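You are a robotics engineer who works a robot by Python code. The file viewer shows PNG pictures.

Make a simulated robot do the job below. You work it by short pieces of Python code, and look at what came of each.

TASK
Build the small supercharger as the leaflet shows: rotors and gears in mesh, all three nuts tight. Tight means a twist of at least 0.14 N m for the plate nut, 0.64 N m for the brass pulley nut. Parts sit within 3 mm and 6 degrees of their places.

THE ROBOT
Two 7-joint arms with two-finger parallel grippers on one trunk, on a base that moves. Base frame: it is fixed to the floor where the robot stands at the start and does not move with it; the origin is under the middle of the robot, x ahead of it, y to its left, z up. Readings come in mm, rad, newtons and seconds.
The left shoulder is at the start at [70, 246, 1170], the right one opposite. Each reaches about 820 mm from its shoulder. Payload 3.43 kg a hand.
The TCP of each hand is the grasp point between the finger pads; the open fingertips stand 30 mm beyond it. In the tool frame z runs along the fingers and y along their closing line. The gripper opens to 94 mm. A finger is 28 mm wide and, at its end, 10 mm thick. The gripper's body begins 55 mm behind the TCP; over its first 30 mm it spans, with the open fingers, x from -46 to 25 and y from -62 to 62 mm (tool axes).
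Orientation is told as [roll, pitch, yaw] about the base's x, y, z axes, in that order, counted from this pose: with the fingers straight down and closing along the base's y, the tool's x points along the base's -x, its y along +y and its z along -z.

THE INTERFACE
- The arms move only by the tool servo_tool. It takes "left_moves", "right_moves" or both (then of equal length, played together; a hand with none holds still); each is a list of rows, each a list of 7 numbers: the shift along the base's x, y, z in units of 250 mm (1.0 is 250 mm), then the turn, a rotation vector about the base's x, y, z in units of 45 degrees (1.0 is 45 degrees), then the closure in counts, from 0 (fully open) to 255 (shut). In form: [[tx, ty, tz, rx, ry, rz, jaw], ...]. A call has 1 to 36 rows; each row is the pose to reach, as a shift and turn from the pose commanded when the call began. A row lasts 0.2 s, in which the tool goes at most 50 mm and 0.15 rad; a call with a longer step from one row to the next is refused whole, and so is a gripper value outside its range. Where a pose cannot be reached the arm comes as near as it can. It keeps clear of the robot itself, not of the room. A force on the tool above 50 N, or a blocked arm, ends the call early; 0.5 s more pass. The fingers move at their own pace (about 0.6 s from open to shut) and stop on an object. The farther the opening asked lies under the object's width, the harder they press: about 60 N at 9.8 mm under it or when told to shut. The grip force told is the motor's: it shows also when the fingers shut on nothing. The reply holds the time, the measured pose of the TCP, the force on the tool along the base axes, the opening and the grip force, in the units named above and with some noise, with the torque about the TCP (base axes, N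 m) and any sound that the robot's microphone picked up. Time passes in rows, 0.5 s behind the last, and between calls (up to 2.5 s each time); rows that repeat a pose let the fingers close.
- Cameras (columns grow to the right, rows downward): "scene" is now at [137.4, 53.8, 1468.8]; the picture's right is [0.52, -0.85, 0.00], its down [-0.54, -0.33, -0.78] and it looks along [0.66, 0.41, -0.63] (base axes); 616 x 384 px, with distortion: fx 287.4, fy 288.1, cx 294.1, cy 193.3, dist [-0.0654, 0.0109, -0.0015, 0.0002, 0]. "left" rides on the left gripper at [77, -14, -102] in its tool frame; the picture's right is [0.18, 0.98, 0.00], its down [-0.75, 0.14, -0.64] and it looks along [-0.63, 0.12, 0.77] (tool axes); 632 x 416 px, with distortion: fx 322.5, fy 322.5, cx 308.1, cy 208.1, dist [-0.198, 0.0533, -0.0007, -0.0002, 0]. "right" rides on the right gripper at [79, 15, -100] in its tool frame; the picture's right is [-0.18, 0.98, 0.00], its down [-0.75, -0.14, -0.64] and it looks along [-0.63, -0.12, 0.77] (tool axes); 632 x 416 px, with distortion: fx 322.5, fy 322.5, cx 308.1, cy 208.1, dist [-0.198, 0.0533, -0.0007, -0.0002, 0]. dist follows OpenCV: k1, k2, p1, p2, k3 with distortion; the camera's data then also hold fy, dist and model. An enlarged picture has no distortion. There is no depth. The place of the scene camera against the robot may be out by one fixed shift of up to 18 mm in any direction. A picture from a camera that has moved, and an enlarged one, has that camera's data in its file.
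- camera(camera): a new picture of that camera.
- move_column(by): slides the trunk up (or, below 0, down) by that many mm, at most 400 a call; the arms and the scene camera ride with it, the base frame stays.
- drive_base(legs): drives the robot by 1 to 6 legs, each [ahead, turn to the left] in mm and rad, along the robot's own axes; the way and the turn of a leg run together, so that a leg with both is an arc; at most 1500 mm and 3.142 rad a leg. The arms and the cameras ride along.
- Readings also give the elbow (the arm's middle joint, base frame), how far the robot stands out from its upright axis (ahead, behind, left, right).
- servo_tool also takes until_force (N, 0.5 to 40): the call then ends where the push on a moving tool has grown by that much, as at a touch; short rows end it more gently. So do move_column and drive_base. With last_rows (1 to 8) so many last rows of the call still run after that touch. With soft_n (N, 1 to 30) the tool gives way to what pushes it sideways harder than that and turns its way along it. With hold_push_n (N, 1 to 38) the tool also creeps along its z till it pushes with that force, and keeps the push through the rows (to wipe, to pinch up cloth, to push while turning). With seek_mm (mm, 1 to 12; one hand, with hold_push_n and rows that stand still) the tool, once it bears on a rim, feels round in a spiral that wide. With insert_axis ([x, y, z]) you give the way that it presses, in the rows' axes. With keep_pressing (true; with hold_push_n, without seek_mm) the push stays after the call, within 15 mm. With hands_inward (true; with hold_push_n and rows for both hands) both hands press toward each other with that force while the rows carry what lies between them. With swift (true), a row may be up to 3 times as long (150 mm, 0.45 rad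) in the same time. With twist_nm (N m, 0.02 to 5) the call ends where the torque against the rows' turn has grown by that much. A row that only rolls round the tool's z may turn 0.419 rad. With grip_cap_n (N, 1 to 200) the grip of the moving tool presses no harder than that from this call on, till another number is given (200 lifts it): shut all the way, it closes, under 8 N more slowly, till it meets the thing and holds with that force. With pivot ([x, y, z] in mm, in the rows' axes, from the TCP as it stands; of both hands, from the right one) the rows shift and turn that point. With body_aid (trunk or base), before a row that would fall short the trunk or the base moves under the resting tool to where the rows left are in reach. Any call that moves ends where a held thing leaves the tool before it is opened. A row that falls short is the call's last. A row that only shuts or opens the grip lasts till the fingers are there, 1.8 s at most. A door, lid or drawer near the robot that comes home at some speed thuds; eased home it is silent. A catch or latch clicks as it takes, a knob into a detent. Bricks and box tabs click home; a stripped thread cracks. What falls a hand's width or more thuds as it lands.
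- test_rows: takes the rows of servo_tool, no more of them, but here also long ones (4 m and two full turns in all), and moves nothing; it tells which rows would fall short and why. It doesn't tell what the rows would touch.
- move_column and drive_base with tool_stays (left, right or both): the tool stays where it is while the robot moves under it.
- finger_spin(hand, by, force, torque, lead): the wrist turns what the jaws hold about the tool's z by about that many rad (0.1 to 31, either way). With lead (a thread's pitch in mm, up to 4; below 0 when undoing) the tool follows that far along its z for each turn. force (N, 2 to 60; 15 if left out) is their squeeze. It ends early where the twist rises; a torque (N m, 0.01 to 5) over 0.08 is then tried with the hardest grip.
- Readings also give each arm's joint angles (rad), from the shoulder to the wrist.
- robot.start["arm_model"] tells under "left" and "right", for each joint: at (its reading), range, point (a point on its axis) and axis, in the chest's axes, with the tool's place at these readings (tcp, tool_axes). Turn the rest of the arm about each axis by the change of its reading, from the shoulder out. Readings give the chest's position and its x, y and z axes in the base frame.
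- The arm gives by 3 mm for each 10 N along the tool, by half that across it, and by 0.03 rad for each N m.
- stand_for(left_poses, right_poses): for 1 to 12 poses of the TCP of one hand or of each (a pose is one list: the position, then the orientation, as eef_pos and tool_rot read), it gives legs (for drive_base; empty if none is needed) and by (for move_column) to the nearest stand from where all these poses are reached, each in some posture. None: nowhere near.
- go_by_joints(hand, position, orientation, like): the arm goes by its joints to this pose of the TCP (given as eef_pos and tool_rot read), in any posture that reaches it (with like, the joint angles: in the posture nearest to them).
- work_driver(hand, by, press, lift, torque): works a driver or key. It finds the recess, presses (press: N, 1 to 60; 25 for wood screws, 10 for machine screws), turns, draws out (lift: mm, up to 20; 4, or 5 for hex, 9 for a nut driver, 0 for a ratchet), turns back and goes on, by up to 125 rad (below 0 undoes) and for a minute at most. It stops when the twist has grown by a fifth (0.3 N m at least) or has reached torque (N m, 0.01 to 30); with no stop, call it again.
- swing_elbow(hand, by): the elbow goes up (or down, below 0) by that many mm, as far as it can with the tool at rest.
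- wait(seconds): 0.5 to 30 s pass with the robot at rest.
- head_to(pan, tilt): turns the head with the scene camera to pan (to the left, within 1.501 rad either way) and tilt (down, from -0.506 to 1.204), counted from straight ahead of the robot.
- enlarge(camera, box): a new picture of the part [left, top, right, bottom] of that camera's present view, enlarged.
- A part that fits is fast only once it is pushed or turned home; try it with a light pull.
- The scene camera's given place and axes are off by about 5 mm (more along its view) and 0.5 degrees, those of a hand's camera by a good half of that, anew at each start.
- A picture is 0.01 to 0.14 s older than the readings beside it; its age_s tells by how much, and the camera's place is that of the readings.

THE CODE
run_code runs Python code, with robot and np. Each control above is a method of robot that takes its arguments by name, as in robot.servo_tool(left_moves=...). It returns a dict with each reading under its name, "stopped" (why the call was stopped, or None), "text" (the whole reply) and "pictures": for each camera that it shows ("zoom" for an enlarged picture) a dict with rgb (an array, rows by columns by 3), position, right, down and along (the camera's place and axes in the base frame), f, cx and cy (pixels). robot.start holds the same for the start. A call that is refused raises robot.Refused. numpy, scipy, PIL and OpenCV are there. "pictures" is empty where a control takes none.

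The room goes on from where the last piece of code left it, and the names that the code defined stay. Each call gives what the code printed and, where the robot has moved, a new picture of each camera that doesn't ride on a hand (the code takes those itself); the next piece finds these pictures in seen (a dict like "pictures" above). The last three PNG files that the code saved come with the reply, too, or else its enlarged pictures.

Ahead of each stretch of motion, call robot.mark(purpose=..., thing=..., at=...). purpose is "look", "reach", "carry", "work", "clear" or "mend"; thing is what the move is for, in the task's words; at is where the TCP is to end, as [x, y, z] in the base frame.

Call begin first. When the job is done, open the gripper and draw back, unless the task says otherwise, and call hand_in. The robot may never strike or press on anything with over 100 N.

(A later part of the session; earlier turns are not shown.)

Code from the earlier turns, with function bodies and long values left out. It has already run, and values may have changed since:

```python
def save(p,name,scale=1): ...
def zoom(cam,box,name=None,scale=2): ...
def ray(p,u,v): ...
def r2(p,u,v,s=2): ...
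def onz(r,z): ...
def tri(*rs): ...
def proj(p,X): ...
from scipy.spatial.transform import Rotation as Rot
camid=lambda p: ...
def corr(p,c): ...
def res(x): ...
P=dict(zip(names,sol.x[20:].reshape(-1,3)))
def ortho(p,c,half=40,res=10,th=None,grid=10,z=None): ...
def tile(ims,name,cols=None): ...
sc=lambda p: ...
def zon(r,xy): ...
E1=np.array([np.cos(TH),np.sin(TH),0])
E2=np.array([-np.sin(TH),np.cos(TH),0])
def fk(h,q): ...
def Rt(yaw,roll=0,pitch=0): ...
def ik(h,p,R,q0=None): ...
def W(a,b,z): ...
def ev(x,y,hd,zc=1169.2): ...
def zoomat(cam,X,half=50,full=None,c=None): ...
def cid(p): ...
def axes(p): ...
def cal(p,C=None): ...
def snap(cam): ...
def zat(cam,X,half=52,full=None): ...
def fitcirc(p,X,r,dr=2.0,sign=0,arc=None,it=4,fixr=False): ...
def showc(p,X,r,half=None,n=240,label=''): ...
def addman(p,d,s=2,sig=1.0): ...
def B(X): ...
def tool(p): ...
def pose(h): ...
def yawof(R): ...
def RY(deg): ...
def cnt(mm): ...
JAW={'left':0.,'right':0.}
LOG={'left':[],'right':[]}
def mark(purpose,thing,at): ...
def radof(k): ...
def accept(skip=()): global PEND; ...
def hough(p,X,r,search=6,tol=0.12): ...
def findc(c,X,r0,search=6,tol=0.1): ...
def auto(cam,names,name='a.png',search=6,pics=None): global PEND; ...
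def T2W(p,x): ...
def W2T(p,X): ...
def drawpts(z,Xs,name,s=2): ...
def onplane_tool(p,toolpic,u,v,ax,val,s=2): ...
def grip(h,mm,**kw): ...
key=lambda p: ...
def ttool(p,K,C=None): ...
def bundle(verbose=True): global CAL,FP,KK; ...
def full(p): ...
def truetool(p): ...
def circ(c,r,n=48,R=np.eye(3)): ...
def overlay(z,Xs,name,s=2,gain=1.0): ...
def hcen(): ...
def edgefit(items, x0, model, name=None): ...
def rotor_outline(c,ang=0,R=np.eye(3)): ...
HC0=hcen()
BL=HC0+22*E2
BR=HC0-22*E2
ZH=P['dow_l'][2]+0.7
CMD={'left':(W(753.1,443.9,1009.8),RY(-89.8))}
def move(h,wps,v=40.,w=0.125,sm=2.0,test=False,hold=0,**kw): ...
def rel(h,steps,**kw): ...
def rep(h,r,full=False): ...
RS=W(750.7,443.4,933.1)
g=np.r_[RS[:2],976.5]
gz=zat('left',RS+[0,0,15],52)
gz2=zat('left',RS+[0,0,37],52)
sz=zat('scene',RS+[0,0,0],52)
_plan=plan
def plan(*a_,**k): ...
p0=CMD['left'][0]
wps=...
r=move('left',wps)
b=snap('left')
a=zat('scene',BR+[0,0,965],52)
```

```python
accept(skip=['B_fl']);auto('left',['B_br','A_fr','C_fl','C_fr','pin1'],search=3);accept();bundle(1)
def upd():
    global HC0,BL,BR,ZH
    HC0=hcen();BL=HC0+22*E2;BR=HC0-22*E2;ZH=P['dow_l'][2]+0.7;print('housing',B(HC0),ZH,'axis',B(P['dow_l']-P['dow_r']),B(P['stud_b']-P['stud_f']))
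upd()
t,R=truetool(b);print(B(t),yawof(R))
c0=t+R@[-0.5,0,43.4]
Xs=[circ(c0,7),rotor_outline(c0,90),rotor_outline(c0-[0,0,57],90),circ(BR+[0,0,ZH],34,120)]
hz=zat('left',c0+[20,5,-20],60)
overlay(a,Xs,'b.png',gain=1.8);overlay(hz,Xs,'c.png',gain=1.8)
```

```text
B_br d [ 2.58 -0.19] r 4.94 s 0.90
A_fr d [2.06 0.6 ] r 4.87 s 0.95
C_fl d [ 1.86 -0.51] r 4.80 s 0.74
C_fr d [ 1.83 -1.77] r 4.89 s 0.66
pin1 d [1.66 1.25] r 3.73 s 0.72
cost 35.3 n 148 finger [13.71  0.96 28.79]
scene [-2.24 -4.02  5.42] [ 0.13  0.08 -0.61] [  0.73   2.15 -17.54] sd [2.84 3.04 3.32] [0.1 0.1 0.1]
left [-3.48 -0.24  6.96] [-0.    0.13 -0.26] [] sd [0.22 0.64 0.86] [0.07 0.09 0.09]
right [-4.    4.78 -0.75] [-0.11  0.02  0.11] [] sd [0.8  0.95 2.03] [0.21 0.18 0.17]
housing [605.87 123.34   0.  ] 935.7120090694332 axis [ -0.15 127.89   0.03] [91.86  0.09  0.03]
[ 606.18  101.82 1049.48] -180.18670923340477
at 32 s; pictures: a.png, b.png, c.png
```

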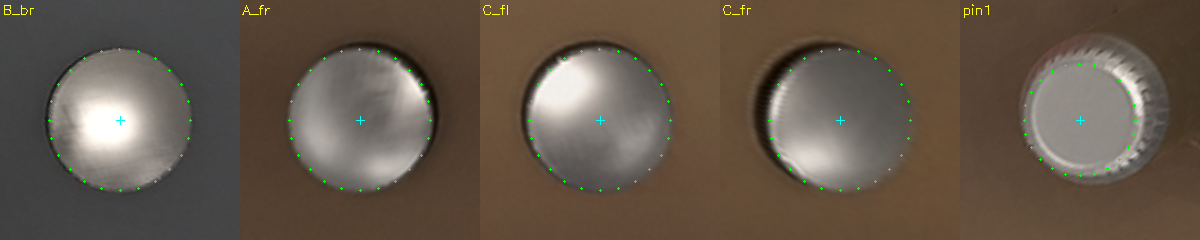

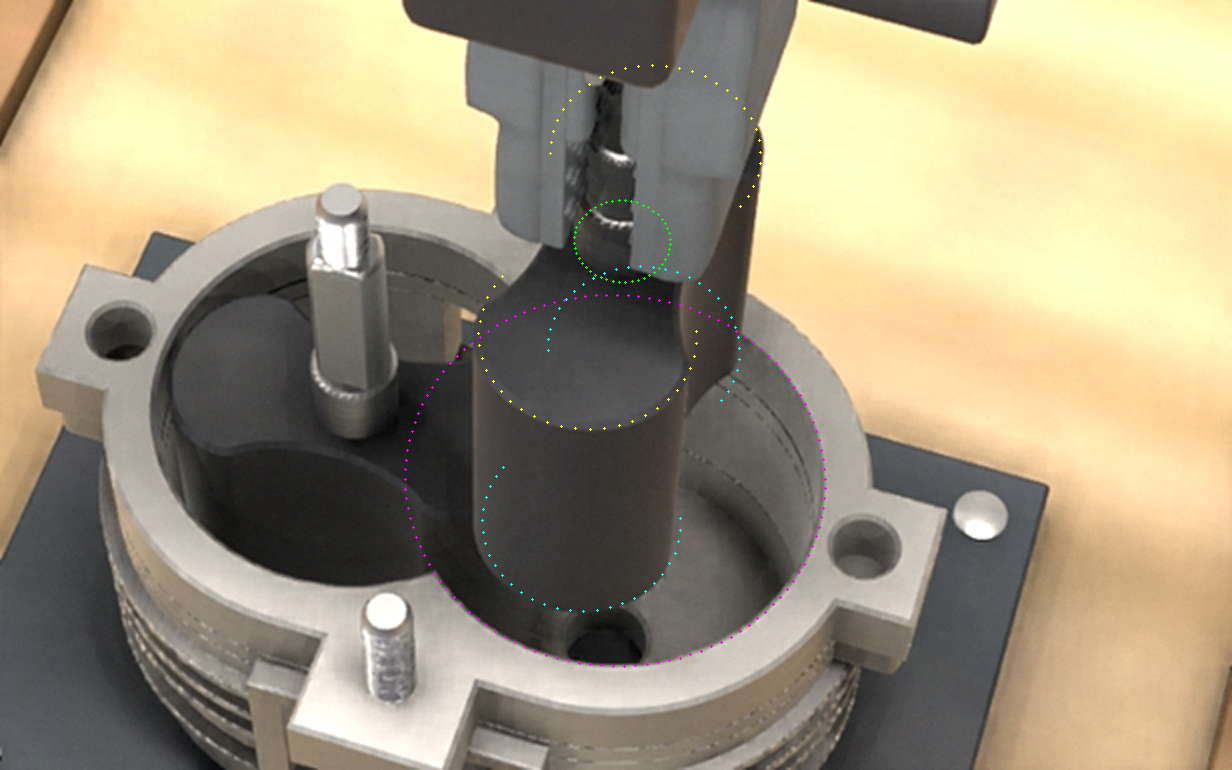

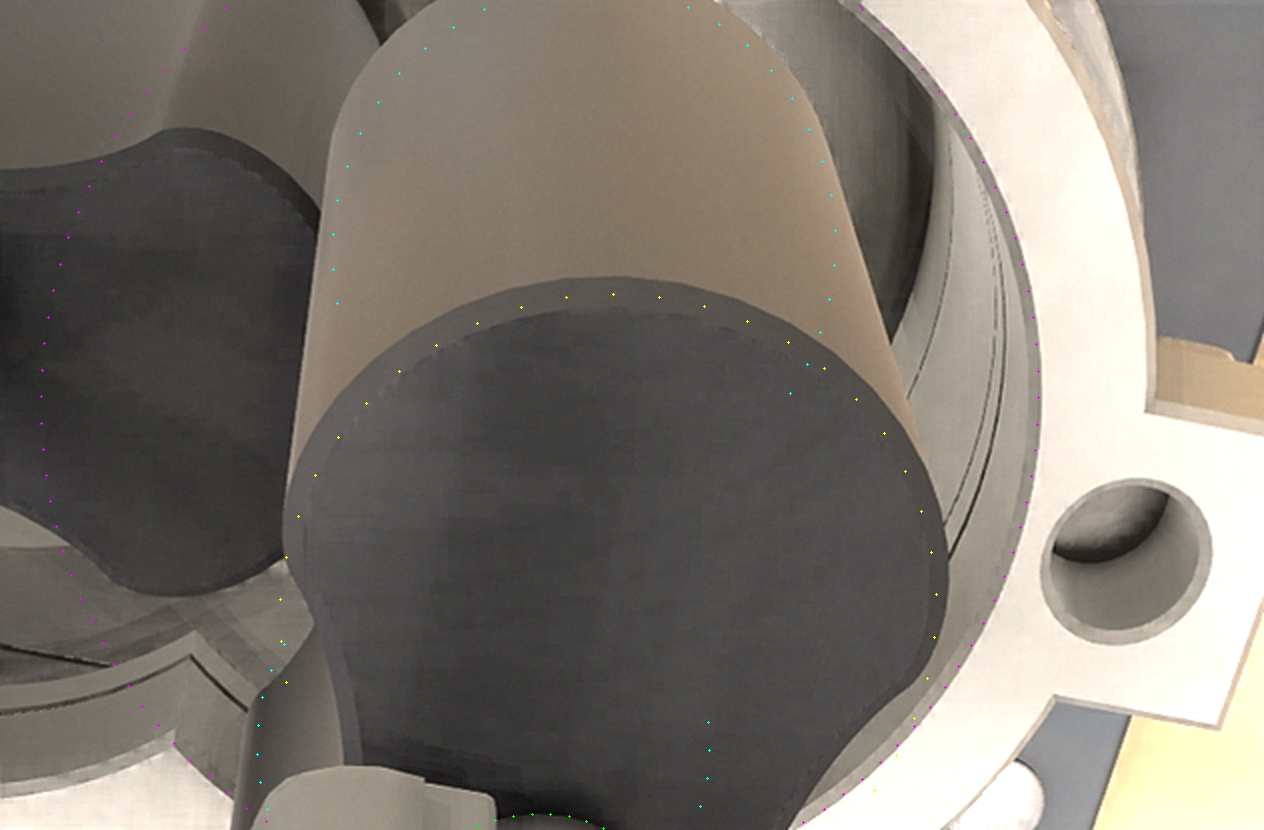

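```python
r=rel('left',[((-0.2,-0.8,-5),0.15,None,5),((-0.2,-0.8,-76),0.15,None,5)],until_force=8,sm=1)
a=zat('scene',HC0+[0,0,945],52);c0=BR+[0,0,ZH-0.5];overlay(a,[circ(c0,7),rotor_outline(c0,90)],'a.png',gain=1.5)
```

```text
left t 36.0 tcp [605.66 100.9  978.88] yaw -180.14 tilt [0.06 0.18] F [ 0.04 -0.95 -3.3 ] T [-0.01  0.01 -0.02] open 8.4 grip 60.1
    left joints allow a turn about the tool's z of: [3.665, -2.269]
    stopped in row 17 (left hand): the force on the tool changed by as much as was asked; the commanded pose now lies on the row's line, as far along as the tool got
   cmd [605.28 100.44 978.86] yaw -179.85
at 36 s; pictures: scene, a.png
```

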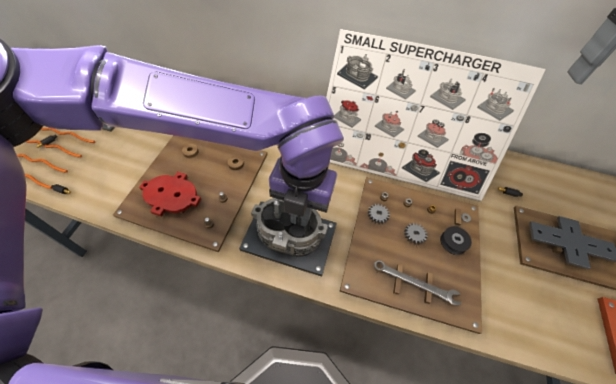

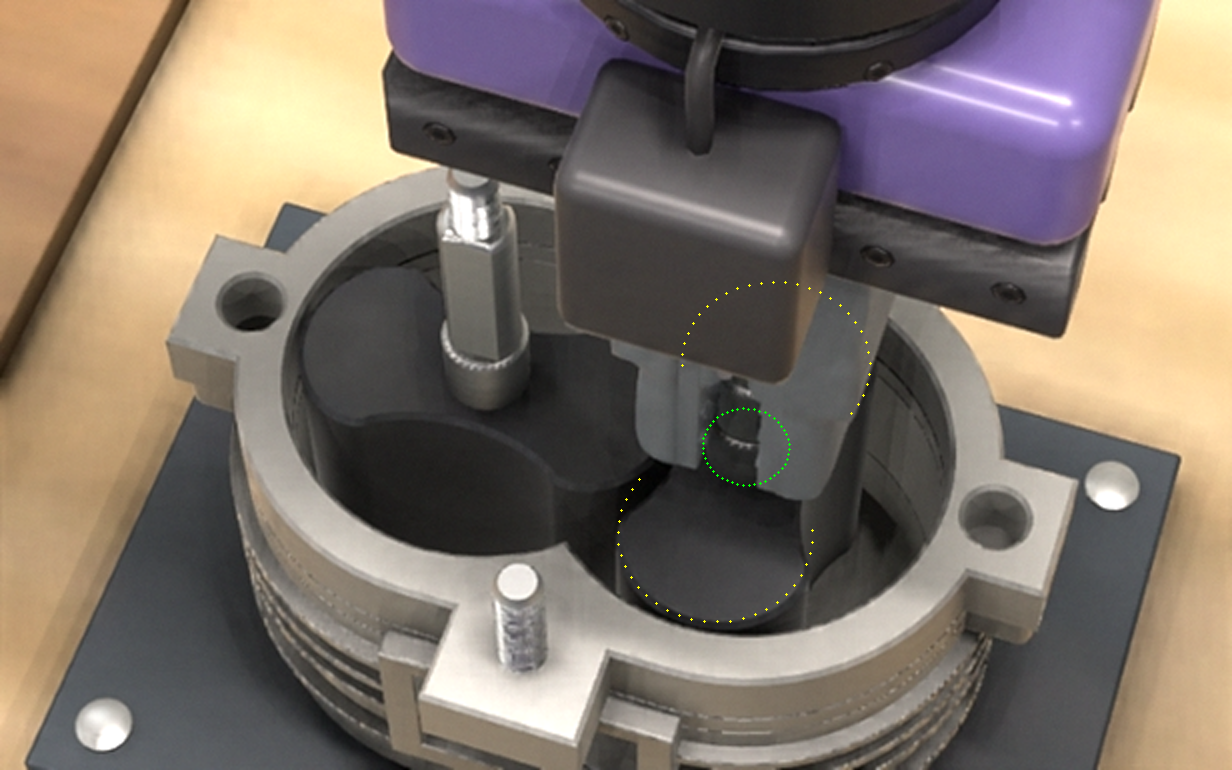

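```python
print(B(P['pin1']),B(P['pin2']),B(P['A_fr']))
p0=CMD['left'][0]
mark('clear','short rotor',p0+[0,0,60])
r=move('left',[(p0,None,cnt(20)),(p0+[0,0,6],None,None,6)],sm=1)
g=P['pin2']+[0,0,22]
mark('reach','dowel pin',g)
r=move('left',[(p0+[0,0,62],None,None,28),(W(635,215,1045),RY(-125),cnt(28)),(g+[0,0,60],RY(-90),None),(g+[0,0,15],None,None,25),(g,None,None,10)])
b=snap('left');save(b,'b.png',2)
a=zat('scene',HC0+[0,0,950],52);c0=BR+[0,0,ZH-0.5];overlay(a,[circ(c0,7),rotor_outline(c0,90),rotor_outline(c0+44*E2)],'c.png',gain=1.5)
auto('left',['pin2','A_fr','A_br','B_fl','B_bl','pin1'],search=3)
```

```text
[575.53 298.26 884.59] [645.55 298.38 884.53] [537.54 265.26 861.45]
left t 37.1 tcp [604.84 100.88 985.04] yaw -180.04 tilt [-0.27  0.14] F [0.5  0.27 1.  ] T [-0.02  0.01 -0.01] open 20.1 grip 0.1
    left joints allow a turn about the tool's z of: [3.665, -2.269]
   cmd [605.28 100.44 984.86] yaw -179.85
left t 41.5 tcp [645.72 299.29 906.76] yaw -90.08 tilt [-0.27 -0.24] F [ 0.78  0.19 -0.7 ] T [-0.01 -0.02 -0.03] open 28.0 grip 0.1
    left joints allow a turn about the tool's z of: [4.887, -1.222]
   cmd [645.55 298.38 906.53] yaw -90.00
pin2 d [-0.24 -0.78] r 3.85 s 0.50
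A_fr d [-1.07 -0.58] r 4.88 s 0.77
A_br d [-0.41 -0.48] r 5.02 s 0.74
B_fl d [-0.91 -0.51] r 4.98 s 0.59
B_bl d [-0.72 -0.39] r 4.98 s 0.56
pin1 d [-0.92 -0.47] r 3.40 s 0.75
at 41 s; pictures: scene, b.png, c.png, a.png
```

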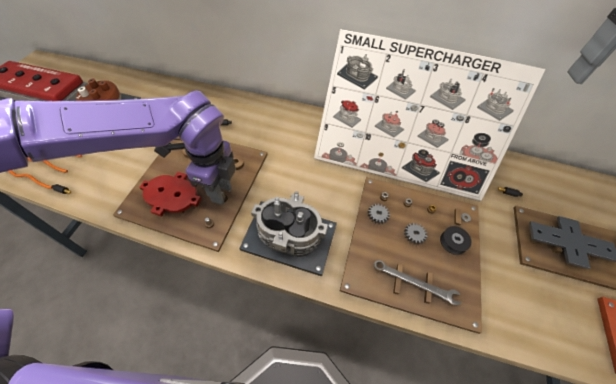

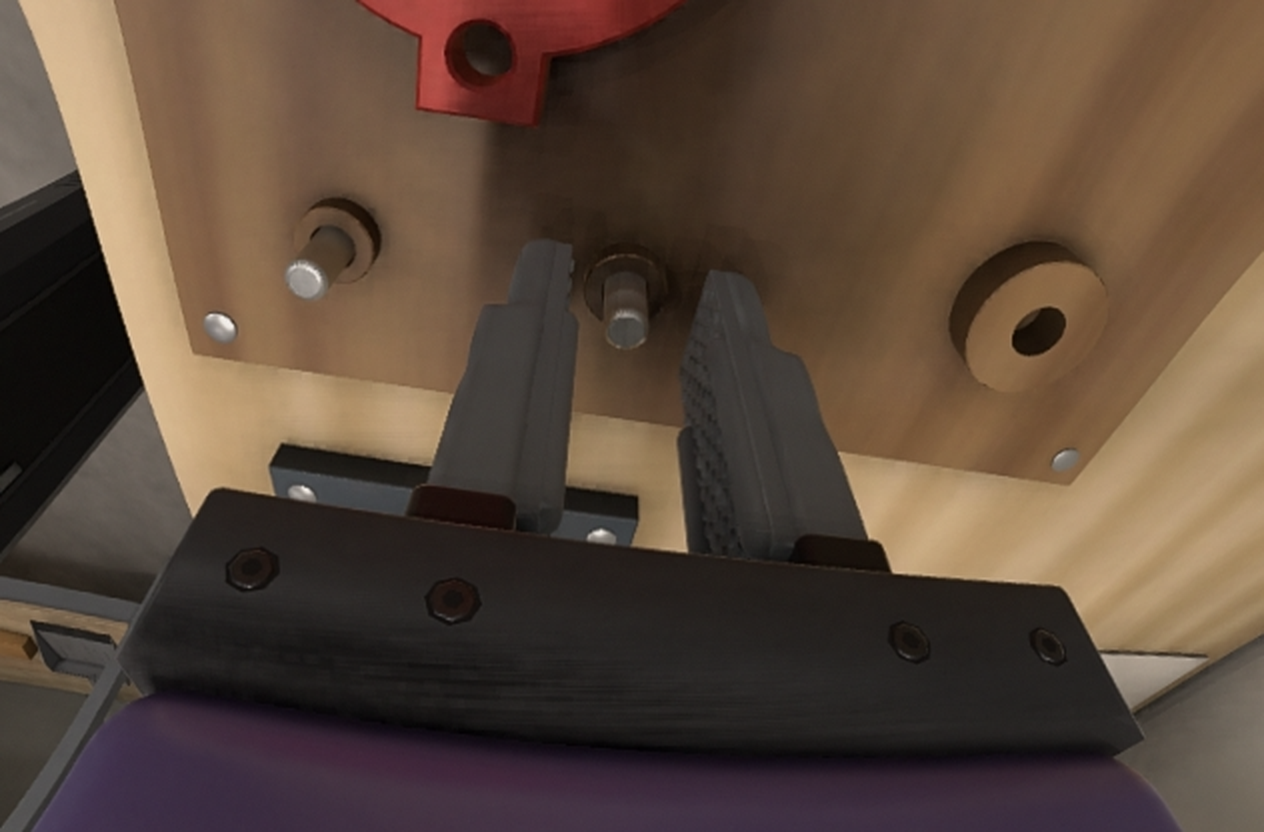

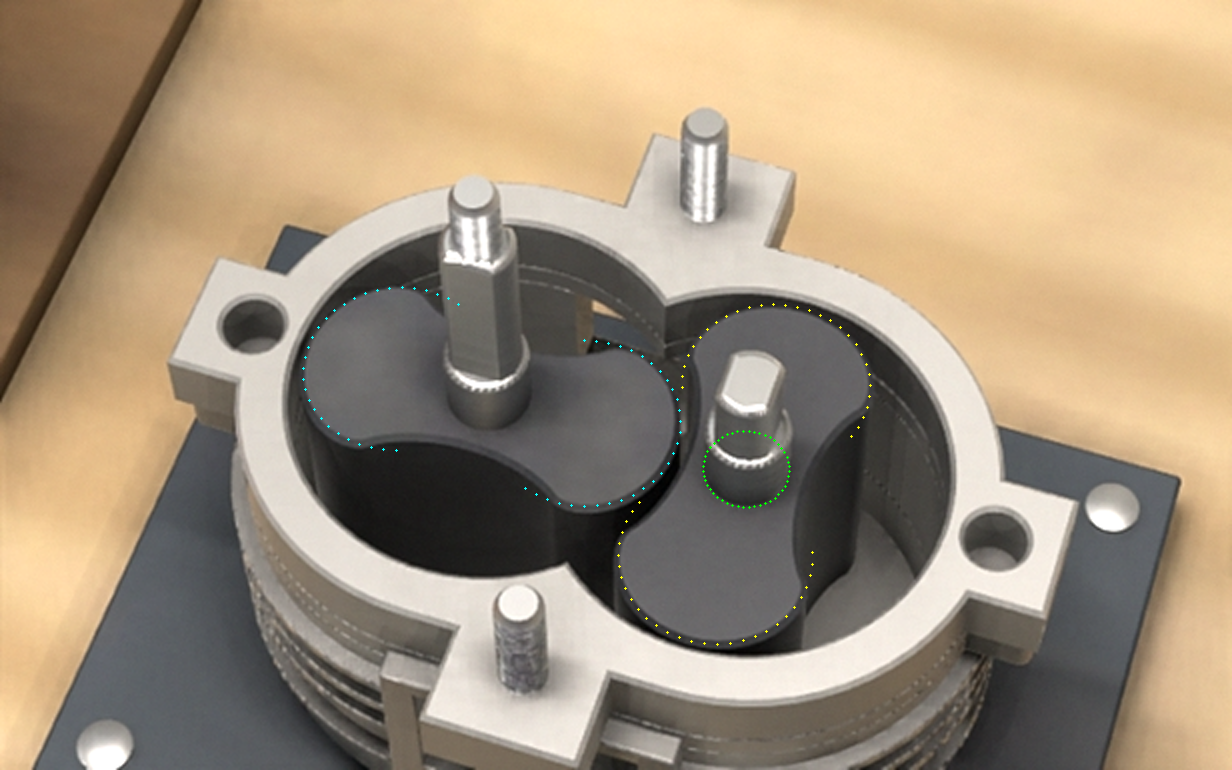

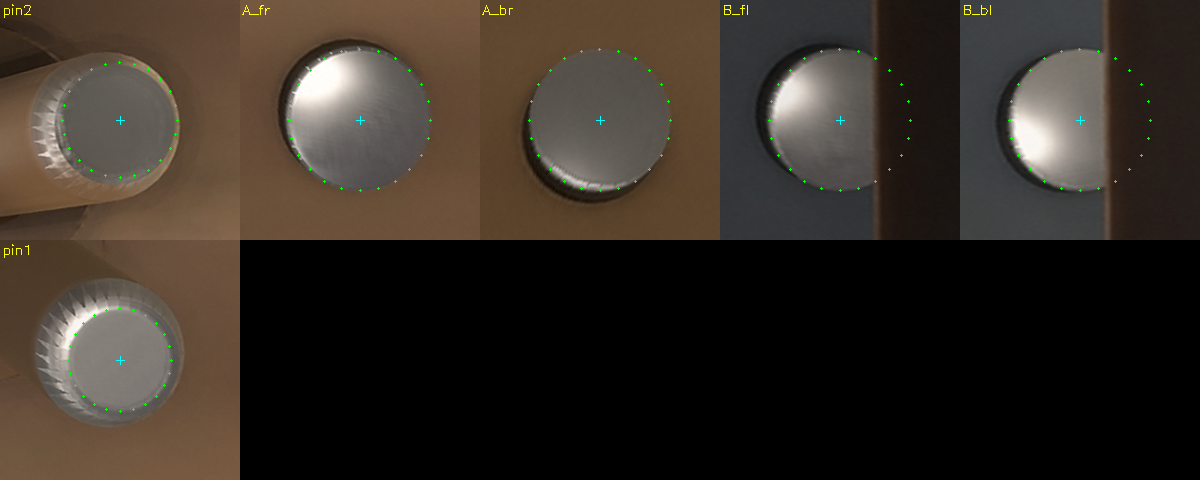

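```python
accept(skip=['pin2']);bundle(0);upd()
t,R=truetool(b);print(B(t),'pin in tool',(P['pin2']-t)@R)
r=grip('left',0)
gz=zat('left',P['pin2']);save(gz,'c.png',1)
DR=P['dow_r']*[1,1,0];DL=P['dow_l']*[1,1,0]
mark('carry','dowel pin',DR+[0,0,966])
p0=CMD['left'][0]
tg=DR+1.3*E2+[0,0,986]
r=move('left',[(p0+[0,0,10],None,None,5),(p0+[0,0,60],None,None,30),(W(690,150,1020),None,None),(W(650,65,1010),None,None,30),(tg+[0,0,12],None,None,25),(tg,None,None,10)])
b=snap('left');save(b,'b.png',2)
a=zat('scene',DR+[0,0,950],52);save(a,'c.png',2)
auto('left',['dow_r','stud_f','stud_b','B_br','C_fl','C_bl'],search=3)
```

```text
housing [605.79 123.32   0.  ] 935.7639061482915 axis [ -0.16 127.88   0.03] [91.85  0.1   0.03]
[646.37 299.5  906.5 ] pin in tool [-1.06 -0.82 21.91]
left t 42.0 tcp [644.6  299.97 906.73] yaw -90.08 tilt [-0.15 -0.13] F [0.21 0.36 0.8 ] T [-0.02 -0.01  0.01] open 7.6 grip 59.5
    left joints allow a turn about the tool's z of: [4.887, -1.222]
left t 45.7 tcp [604.85  59.91 984.72] yaw -90.03 tilt [-0.17 -0.05] F [ 0.03 -0.63 -0.6 ] T [-0.   -0.01 -0.02] open 7.2 grip 60.1
    left joints allow a turn about the tool's z of: [5.411, -1.396]
   cmd [605.86  60.67 986.  ] yaw -90.00
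dow_r d [-1.15 -0.54] r 5.44 s 0.33
stud_f d [-2.12 -2.1 ] r 2.78 s 0.13
stud_b d [-0.81 -0.03] r 3.00 s 0.73
B_br d [-0.65 -0.46] r 4.74 s 0.30
C_fl d [-1.14 -0.52] r 4.89 s 0.75
C_bl d [-0.26 -0.83] r 5.02 s 0.80
at 46 s; pictures: scene, b.png, c.png, a.png
```

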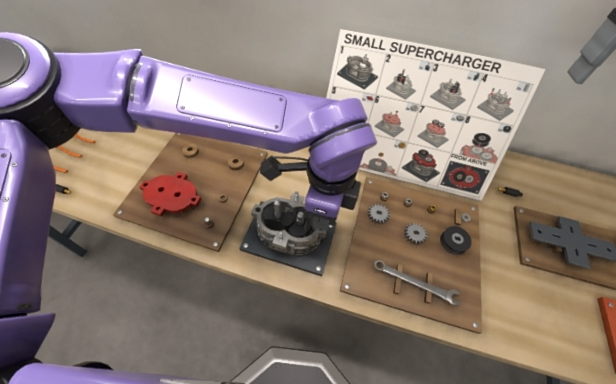

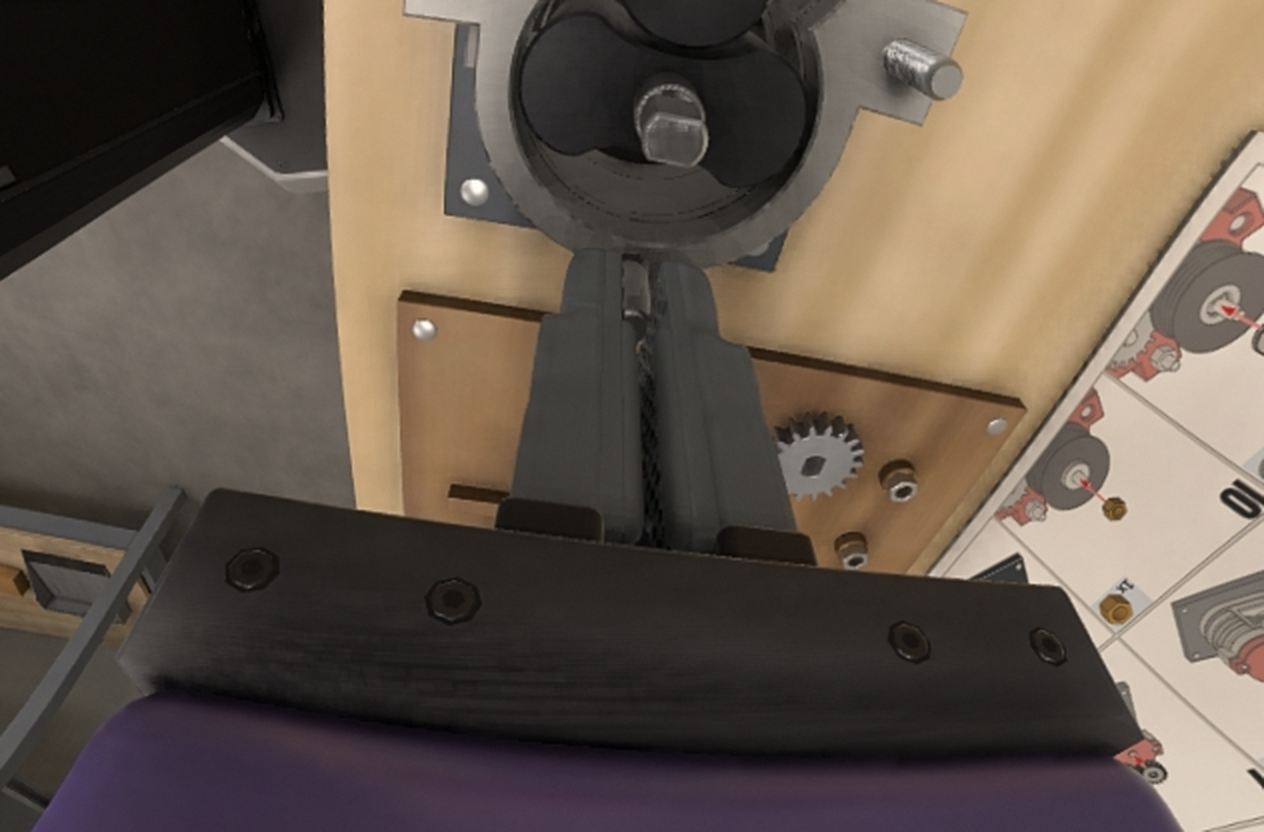

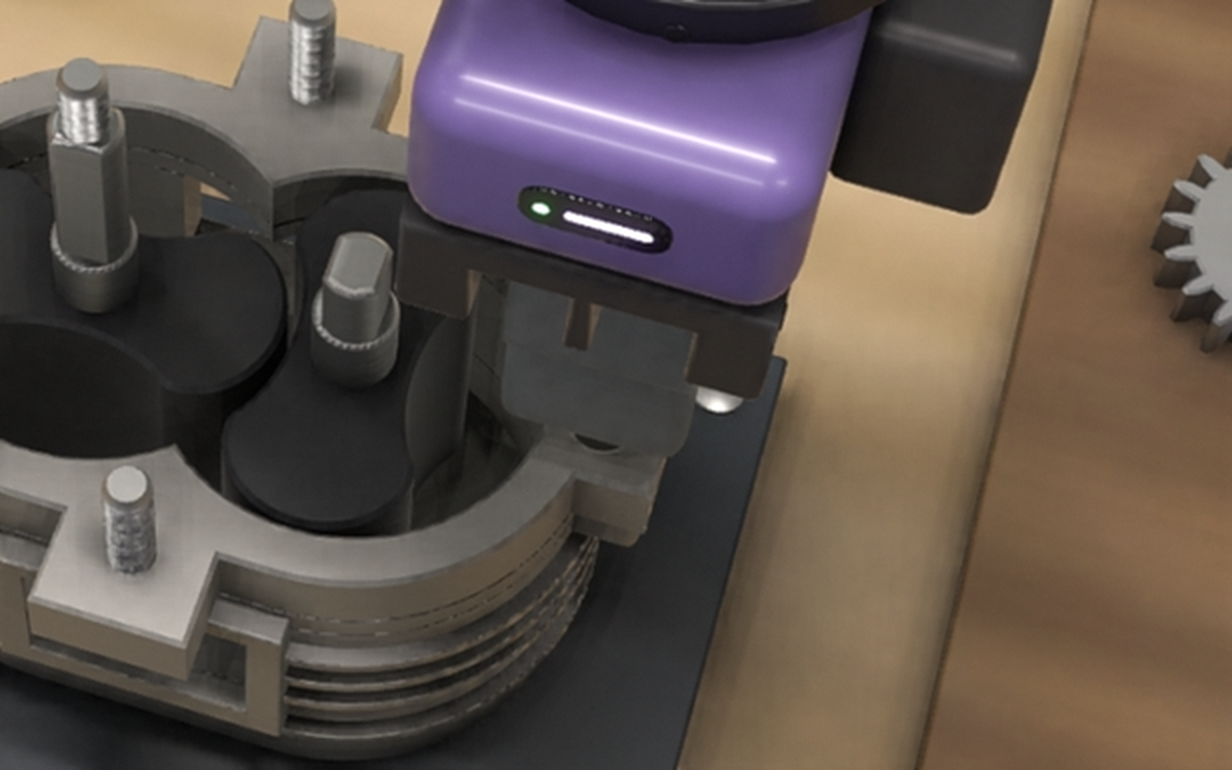

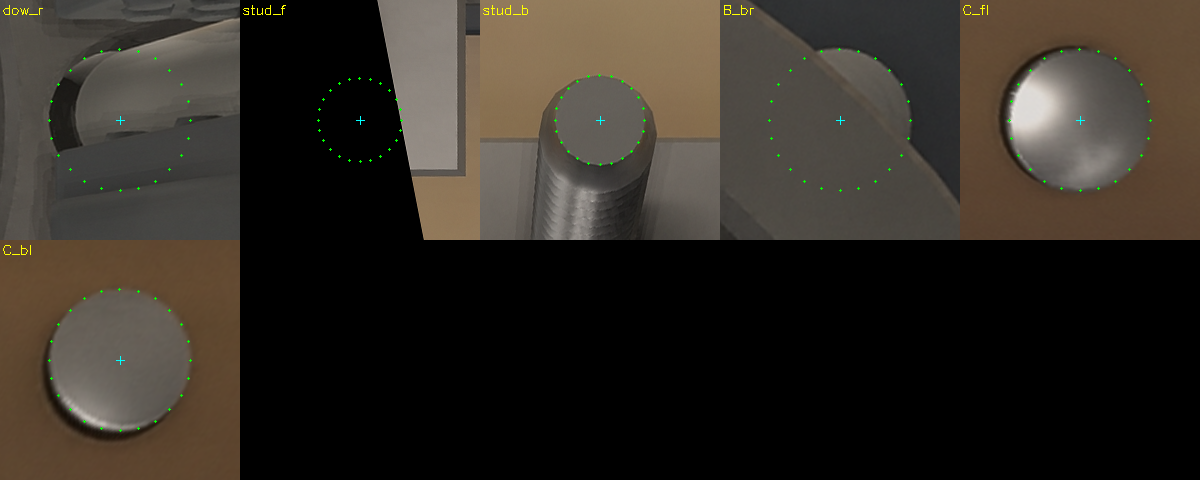

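```python
accept(skip=['dow_r','stud_f','B_br']);auto('left',['B_fr'],search=3);accept();bundle(0);upd()
t,R=truetool(b);print(B(t),B(P['dow_r']))
hz=zat('left',t+R@[0,0,36],52)
top=t+R@[-1.06,0,21.9]
overlay(hz,[circ(top,3.4),circ(top-[0,0,1.5],4.9),circ(top-[0,0,20.5],4.9),circ(P['dow_r'],5.2)],'b.png',gain=2)
overlay(gz,[],'c.png',gain=2)
```

```text
B_fr d [-1.19 -0.17] r 4.92 s 0.85
housing [605.62 123.33   0.  ] 935.7934483456299 axis [ -0.11 127.88   0.03] [91.84  0.07  0.03]
[605.76  59.91 984.26] [605.66  59.37 935.06]
at 46 s; pictures: a.png, b.png, c.png
```

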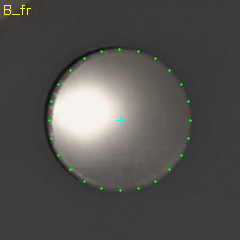

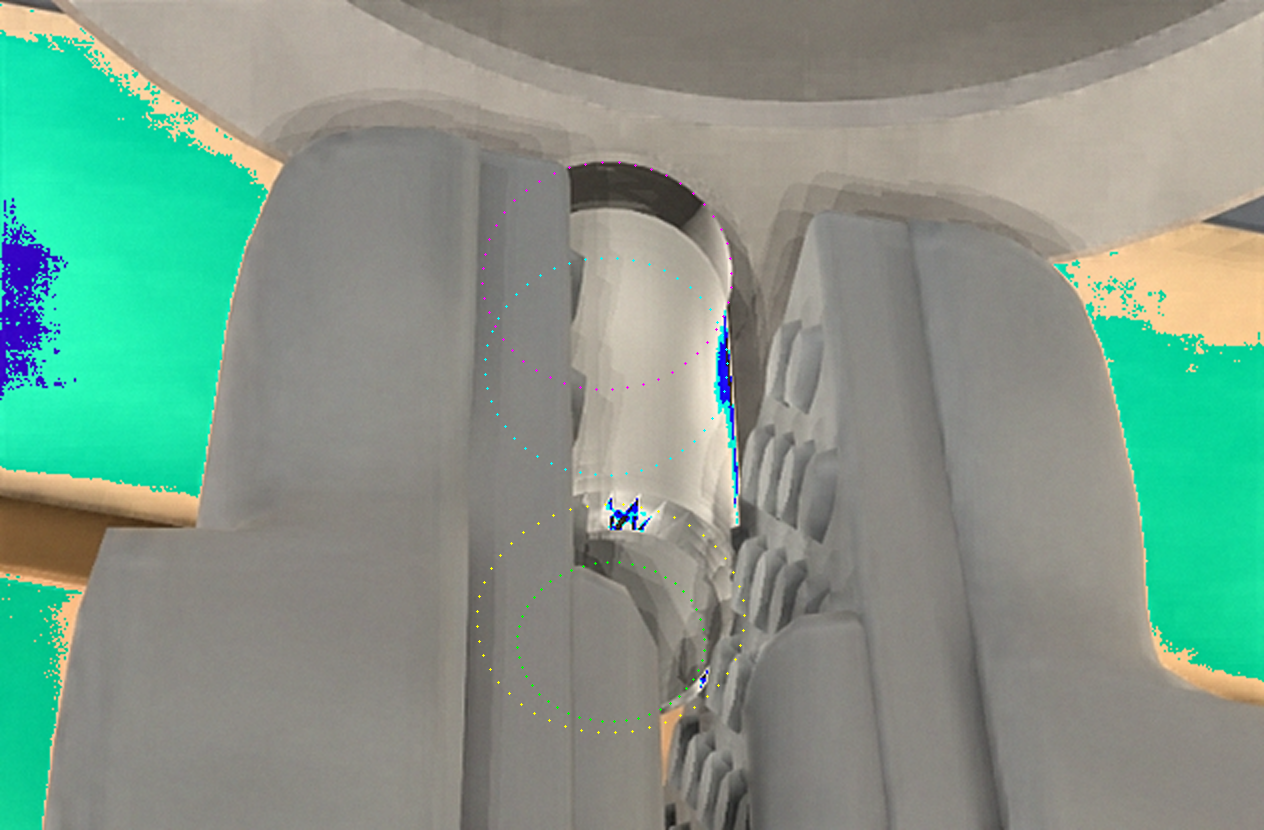

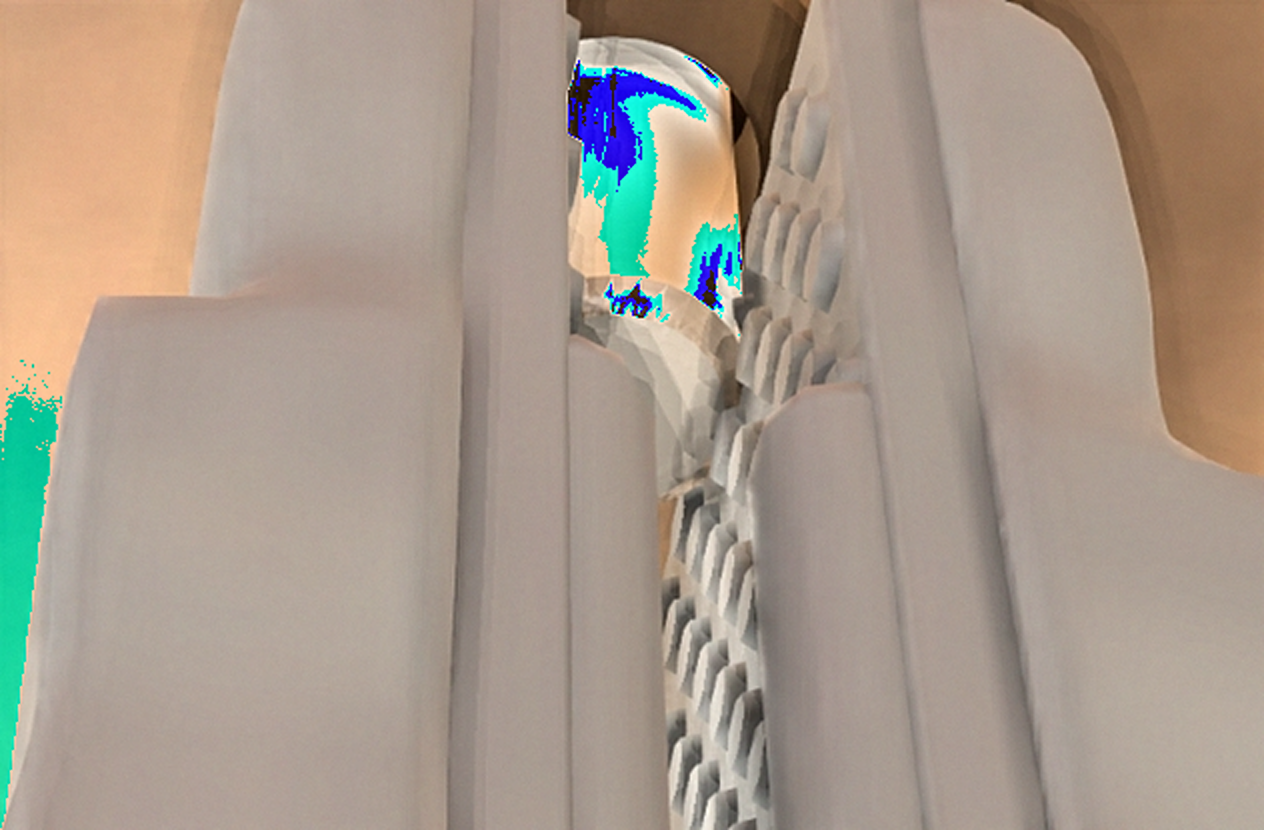

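```python
_ov=overlay
def overlay(z,Xs,name,s=2,gain=1.0):_ov(z,Xs,name,s,float(gain))
r=rel('left',[((-0.1,0.2,-2),None,None,3),((-0.1,0.2,-19),None,None,3)],until_force=6,sm=1)
b=snap('left');hz=zat('left',P['dow_r']+[0,0,8],52);save(hz,'a.png',2)
```

```text
left t 47.7 tcp [604.62  60.92 969.15] yaw -90.02 tilt [-0.16  0.01] F [ 0.59 -0.48  6.  ] T [0.04 0.06 0.03] open 7.2 grip 59.8
    left joints allow a turn about the tool's z of: [5.411, -1.571]
   cmd [605.76  60.87 967.  ] yaw -90.00
at 48 s; pictures: scene, a.png
```

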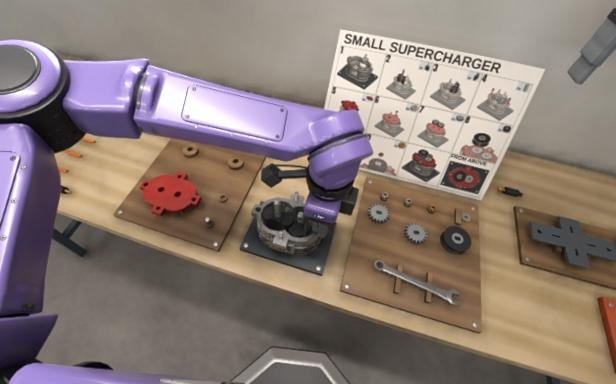

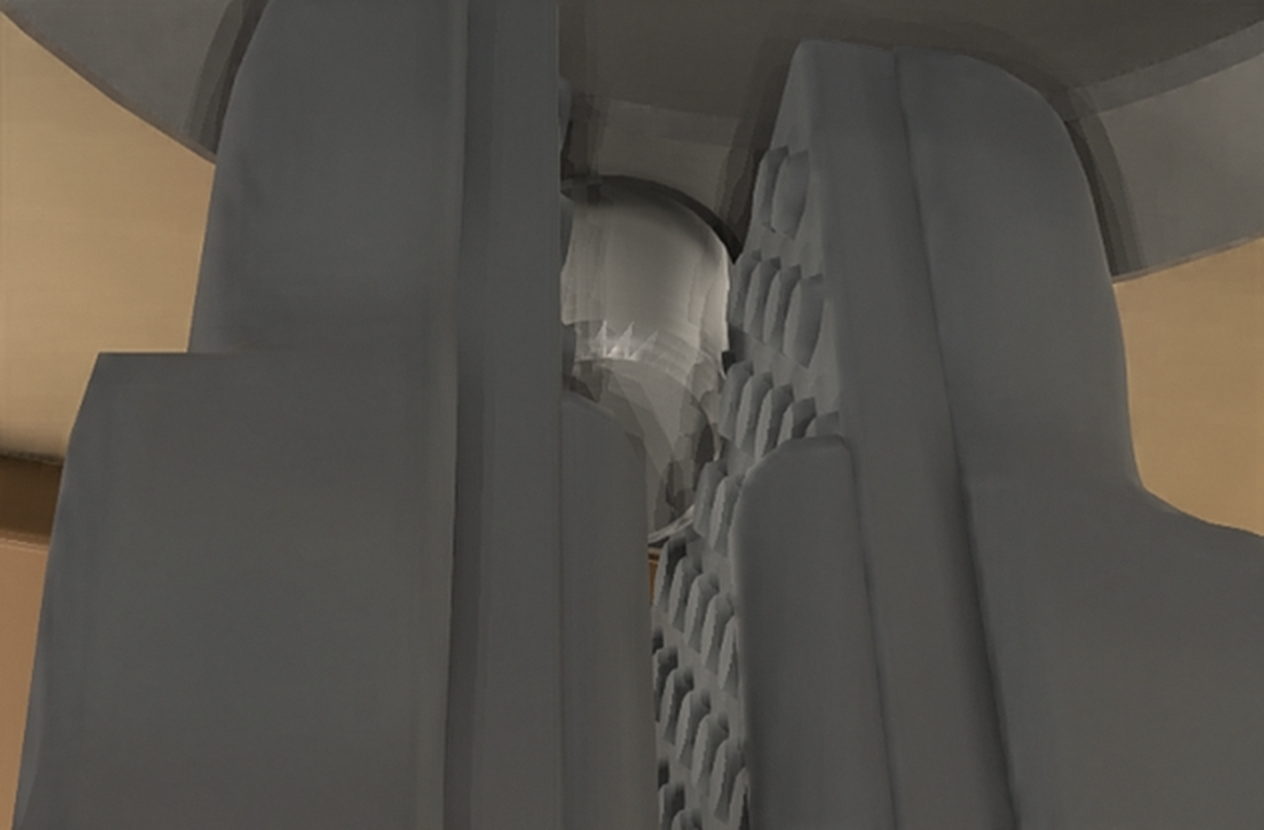

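```python
p0=CMD['left'][0]
mark('clear','dowel pin',p0+[0,0,45])
r=move('left',[(p0+[0,0,1.5],None,cnt(22)),(p0+[0,0,8],None,None,6)],sm=1)
g=P['pin1']+[0,0,21]
mark('reach','second dowel pin',g)
r=move('left',[(p0+[0,0,50],None,None,28),(W(555,110,1030),None,cnt(28)),(W(560,240,1020),None,None),(g+[0,0,55],RY(-90),None),(g+[0,0,15],None,None,25),(g,None,None,10)])
b=snap('left')
a=zat('scene',HC0+[0,0,950],52);overlay(a,[circ(DR+[0,0,946],3.4),circ(DR+[0,0,ZH],5.9),circ(DL+[0,0,ZH-14],5.2)],'c.png',gain=1.2)
auto('left',['pin1','A_fr','B_fl'],search=3)
```

```text
left t 48.6 tcp [605.44  59.91 974.37] yaw -90.07 tilt [-0.11 -0.07] F [0.26 0.55 0.4 ] T [ 0.01 -0.04  0.04] open 22.3 grip 0.0
    left joints allow a turn about the tool's z of: [5.411, -1.396]
   cmd [605.76  60.87 975.  ] yaw -90.00
left t 51.7 tcp [573.54 297.67 907.51] yaw -90.02 tilt [-0.32 -0.14] F [-1.11  0.11 -0.3 ] T [ 0.01 -0.01  0.  ] open 28.0 grip 0.0
    left joints allow a turn about the tool's z of: [5.061, -1.047]
   cmd [575.34 298.22 905.68] yaw -90.00
pin1 d [-0.43 -1.71] r 3.90 s 0.40
A_fr d [-0.6  -1.49] r 4.95 s 0.29
B_fl d [ 3.02 -0.62] r 4.23 s 0.25
at 52 s; pictures: scene, c.png, a.png
```

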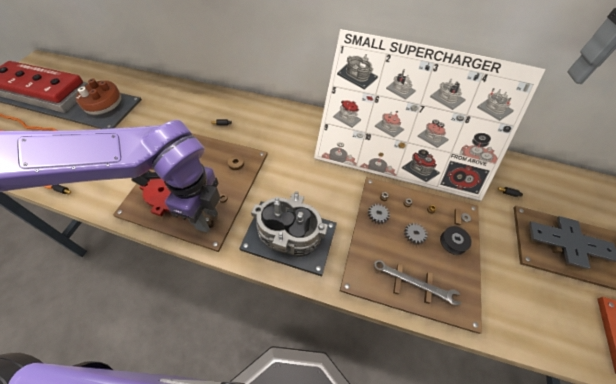

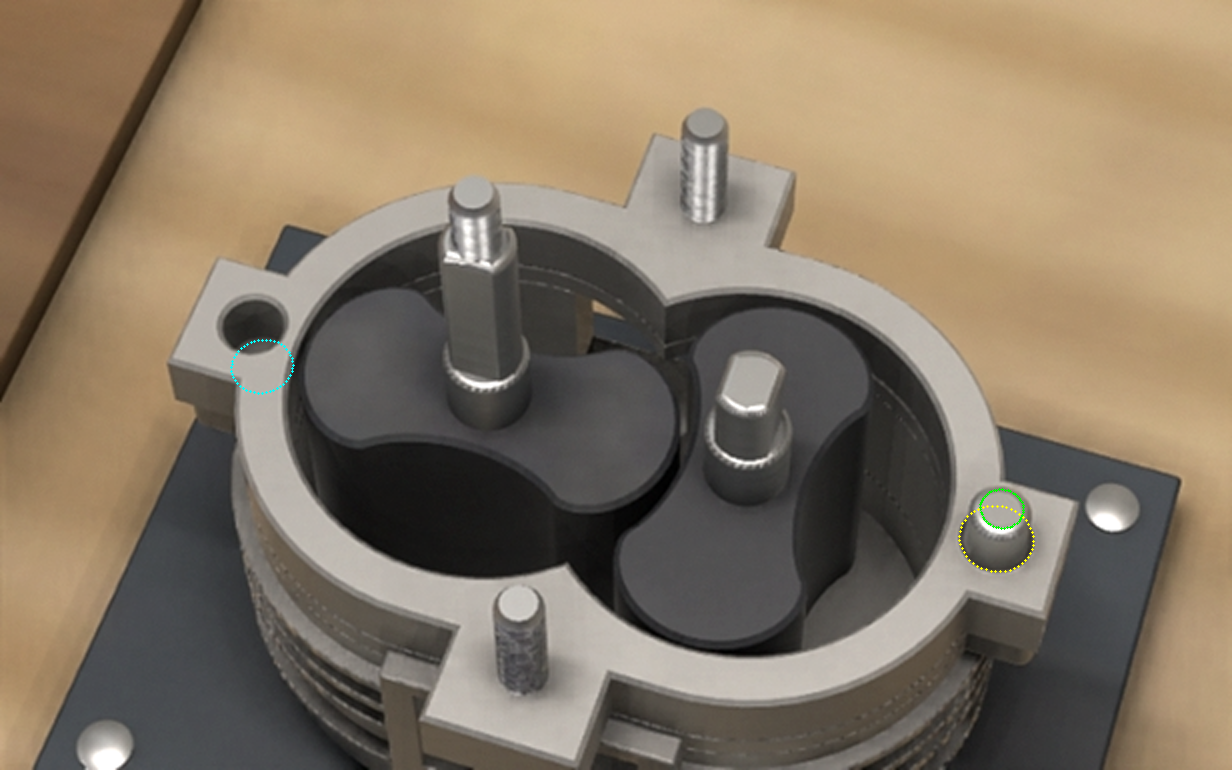

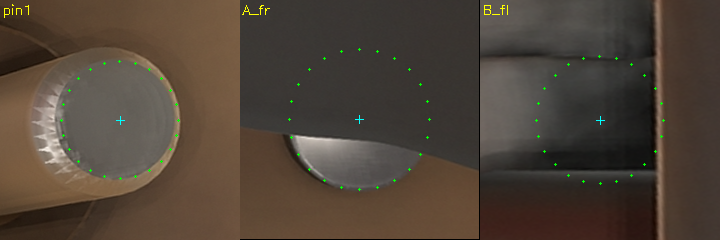

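```python
PEND=[]
r=rel('left',[((1.1,0,0),None,cnt(15)),((1.1,0,0),None,cnt(4.5))],sm=1,hold=2)
gz=zat('left',T2W(snap('left'),[0,0,30]))
mark('carry','second dowel pin',DL+[0,0,968])
p0=CMD['left'][0]
tg=DL+W(0.3,0.8,988)
r=move('left',[(p0+[0,0,10],None,None,5),(p0+[0,0,70]-10*E2,None,None,30),(tg+W(-5,25,20),None,None,35),(tg+[0,0,8],None,None,20),(tg,None,None,10)])
b=snap('left');save(b,'c.png',1)
auto('left',['A_fr','stud_f','stud_b','B_fl','B_bl'],search=3)
hz=zat('left',T2W(b,[0,0,30]),52);tile([gz['rgb'],hz['rgb']],'b.png')
```

```text
left t 53.0 tcp [576.41 298.2  907.47] yaw -89.88 tilt [-0.27 -0.03] F [ 0.04 -0.22 -0.2 ] T [ 0.02 -0.01  0.01] open 8.4 grip 25.2
    left joints allow a turn about the tool's z of: [5.061, -1.047]
   cmd [576.44 298.22 905.68] yaw -90.00
left t 55.6 tcp [605.69 187.89 989.95] yaw -89.89 tilt [-0.36  0.05] F [ 0.01 -1.04  0.2 ] T [-0.02  0.04 -0.04] open 8.4 grip 24.7
    left joints allow a turn about the tool's z of: [5.061, -0.873]
   cmd [606.   188.05 988.  ] yaw -90.00
A_fr d [9.22 9.21] r 4.43 s 0.00
stud_f d [-1.21 -0.62] r 2.98 s 0.71
stud_b d [ 1.04 -2.86] r 2.71 s 0.13
B_fl d [-1.03  0.46] r 4.91 s 0.83
B_bl d [-0.63  0.49] r 4.99 s 0.92
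at 56 s; pictures: scene, c.png, a.png, b.png
```

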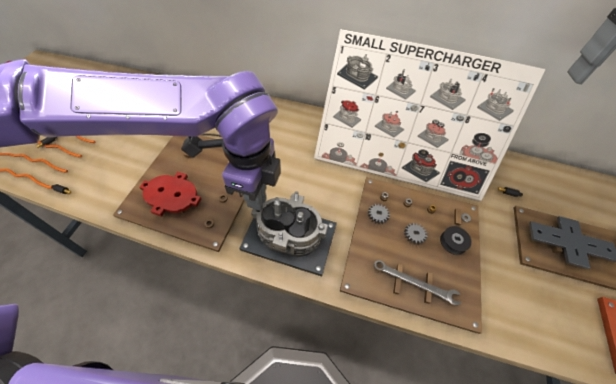

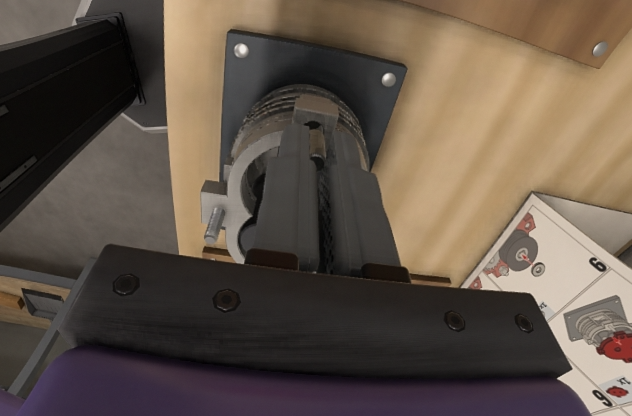

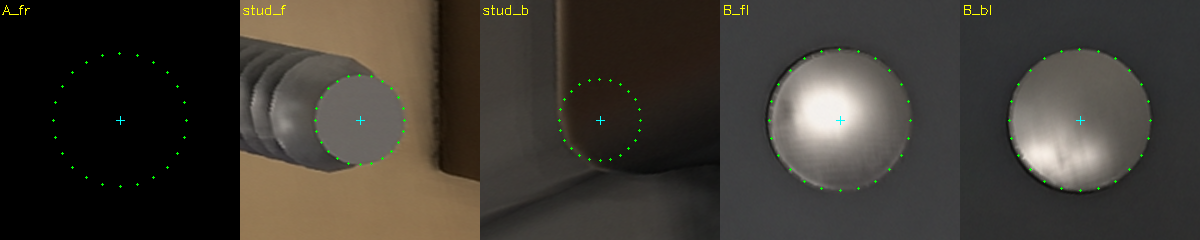

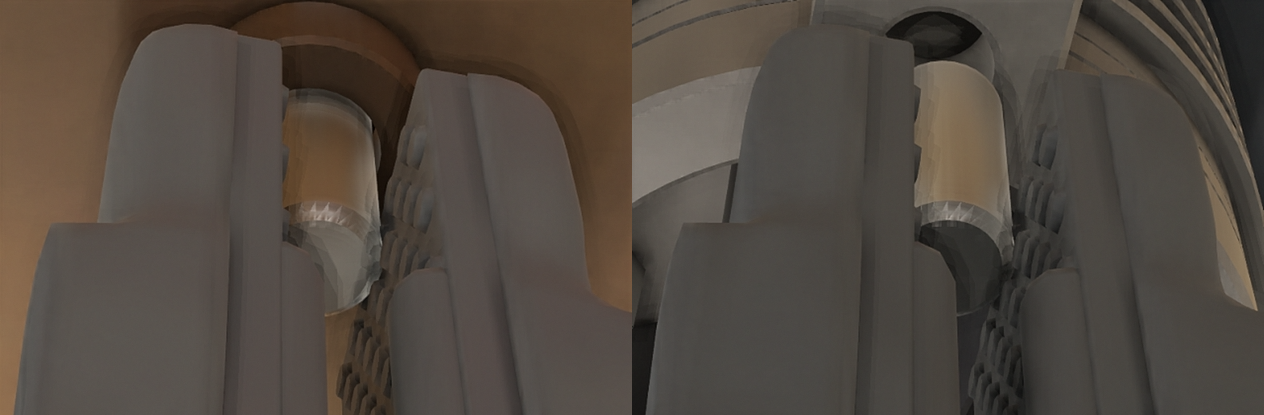

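```python
accept(skip=['A_fr','stud_b']);bundle(0);upd()
t,R=truetool(b);print(B(t),B(P['dow_l']))
hz=zat('left',t+R@[0,0,40],52)
top=t+R@[-1.0,0,22.3]
overlay(hz,[circ(top,3.4),circ(top-[0,0,1.5],4.9),circ(top-[0,0,22.5],4.9),circ(P['dow_l'],5.2)],'b.png',gain=1.5)
```

```text
housing [605.51 123.42   0.  ] 935.9123567001391 axis [ -0.1  127.87   0.03] [91.83  0.07  0.02]
[606.48 187.27 988.91] [605.45 187.33 935.21]
at 56 s; pictures: b.png
```

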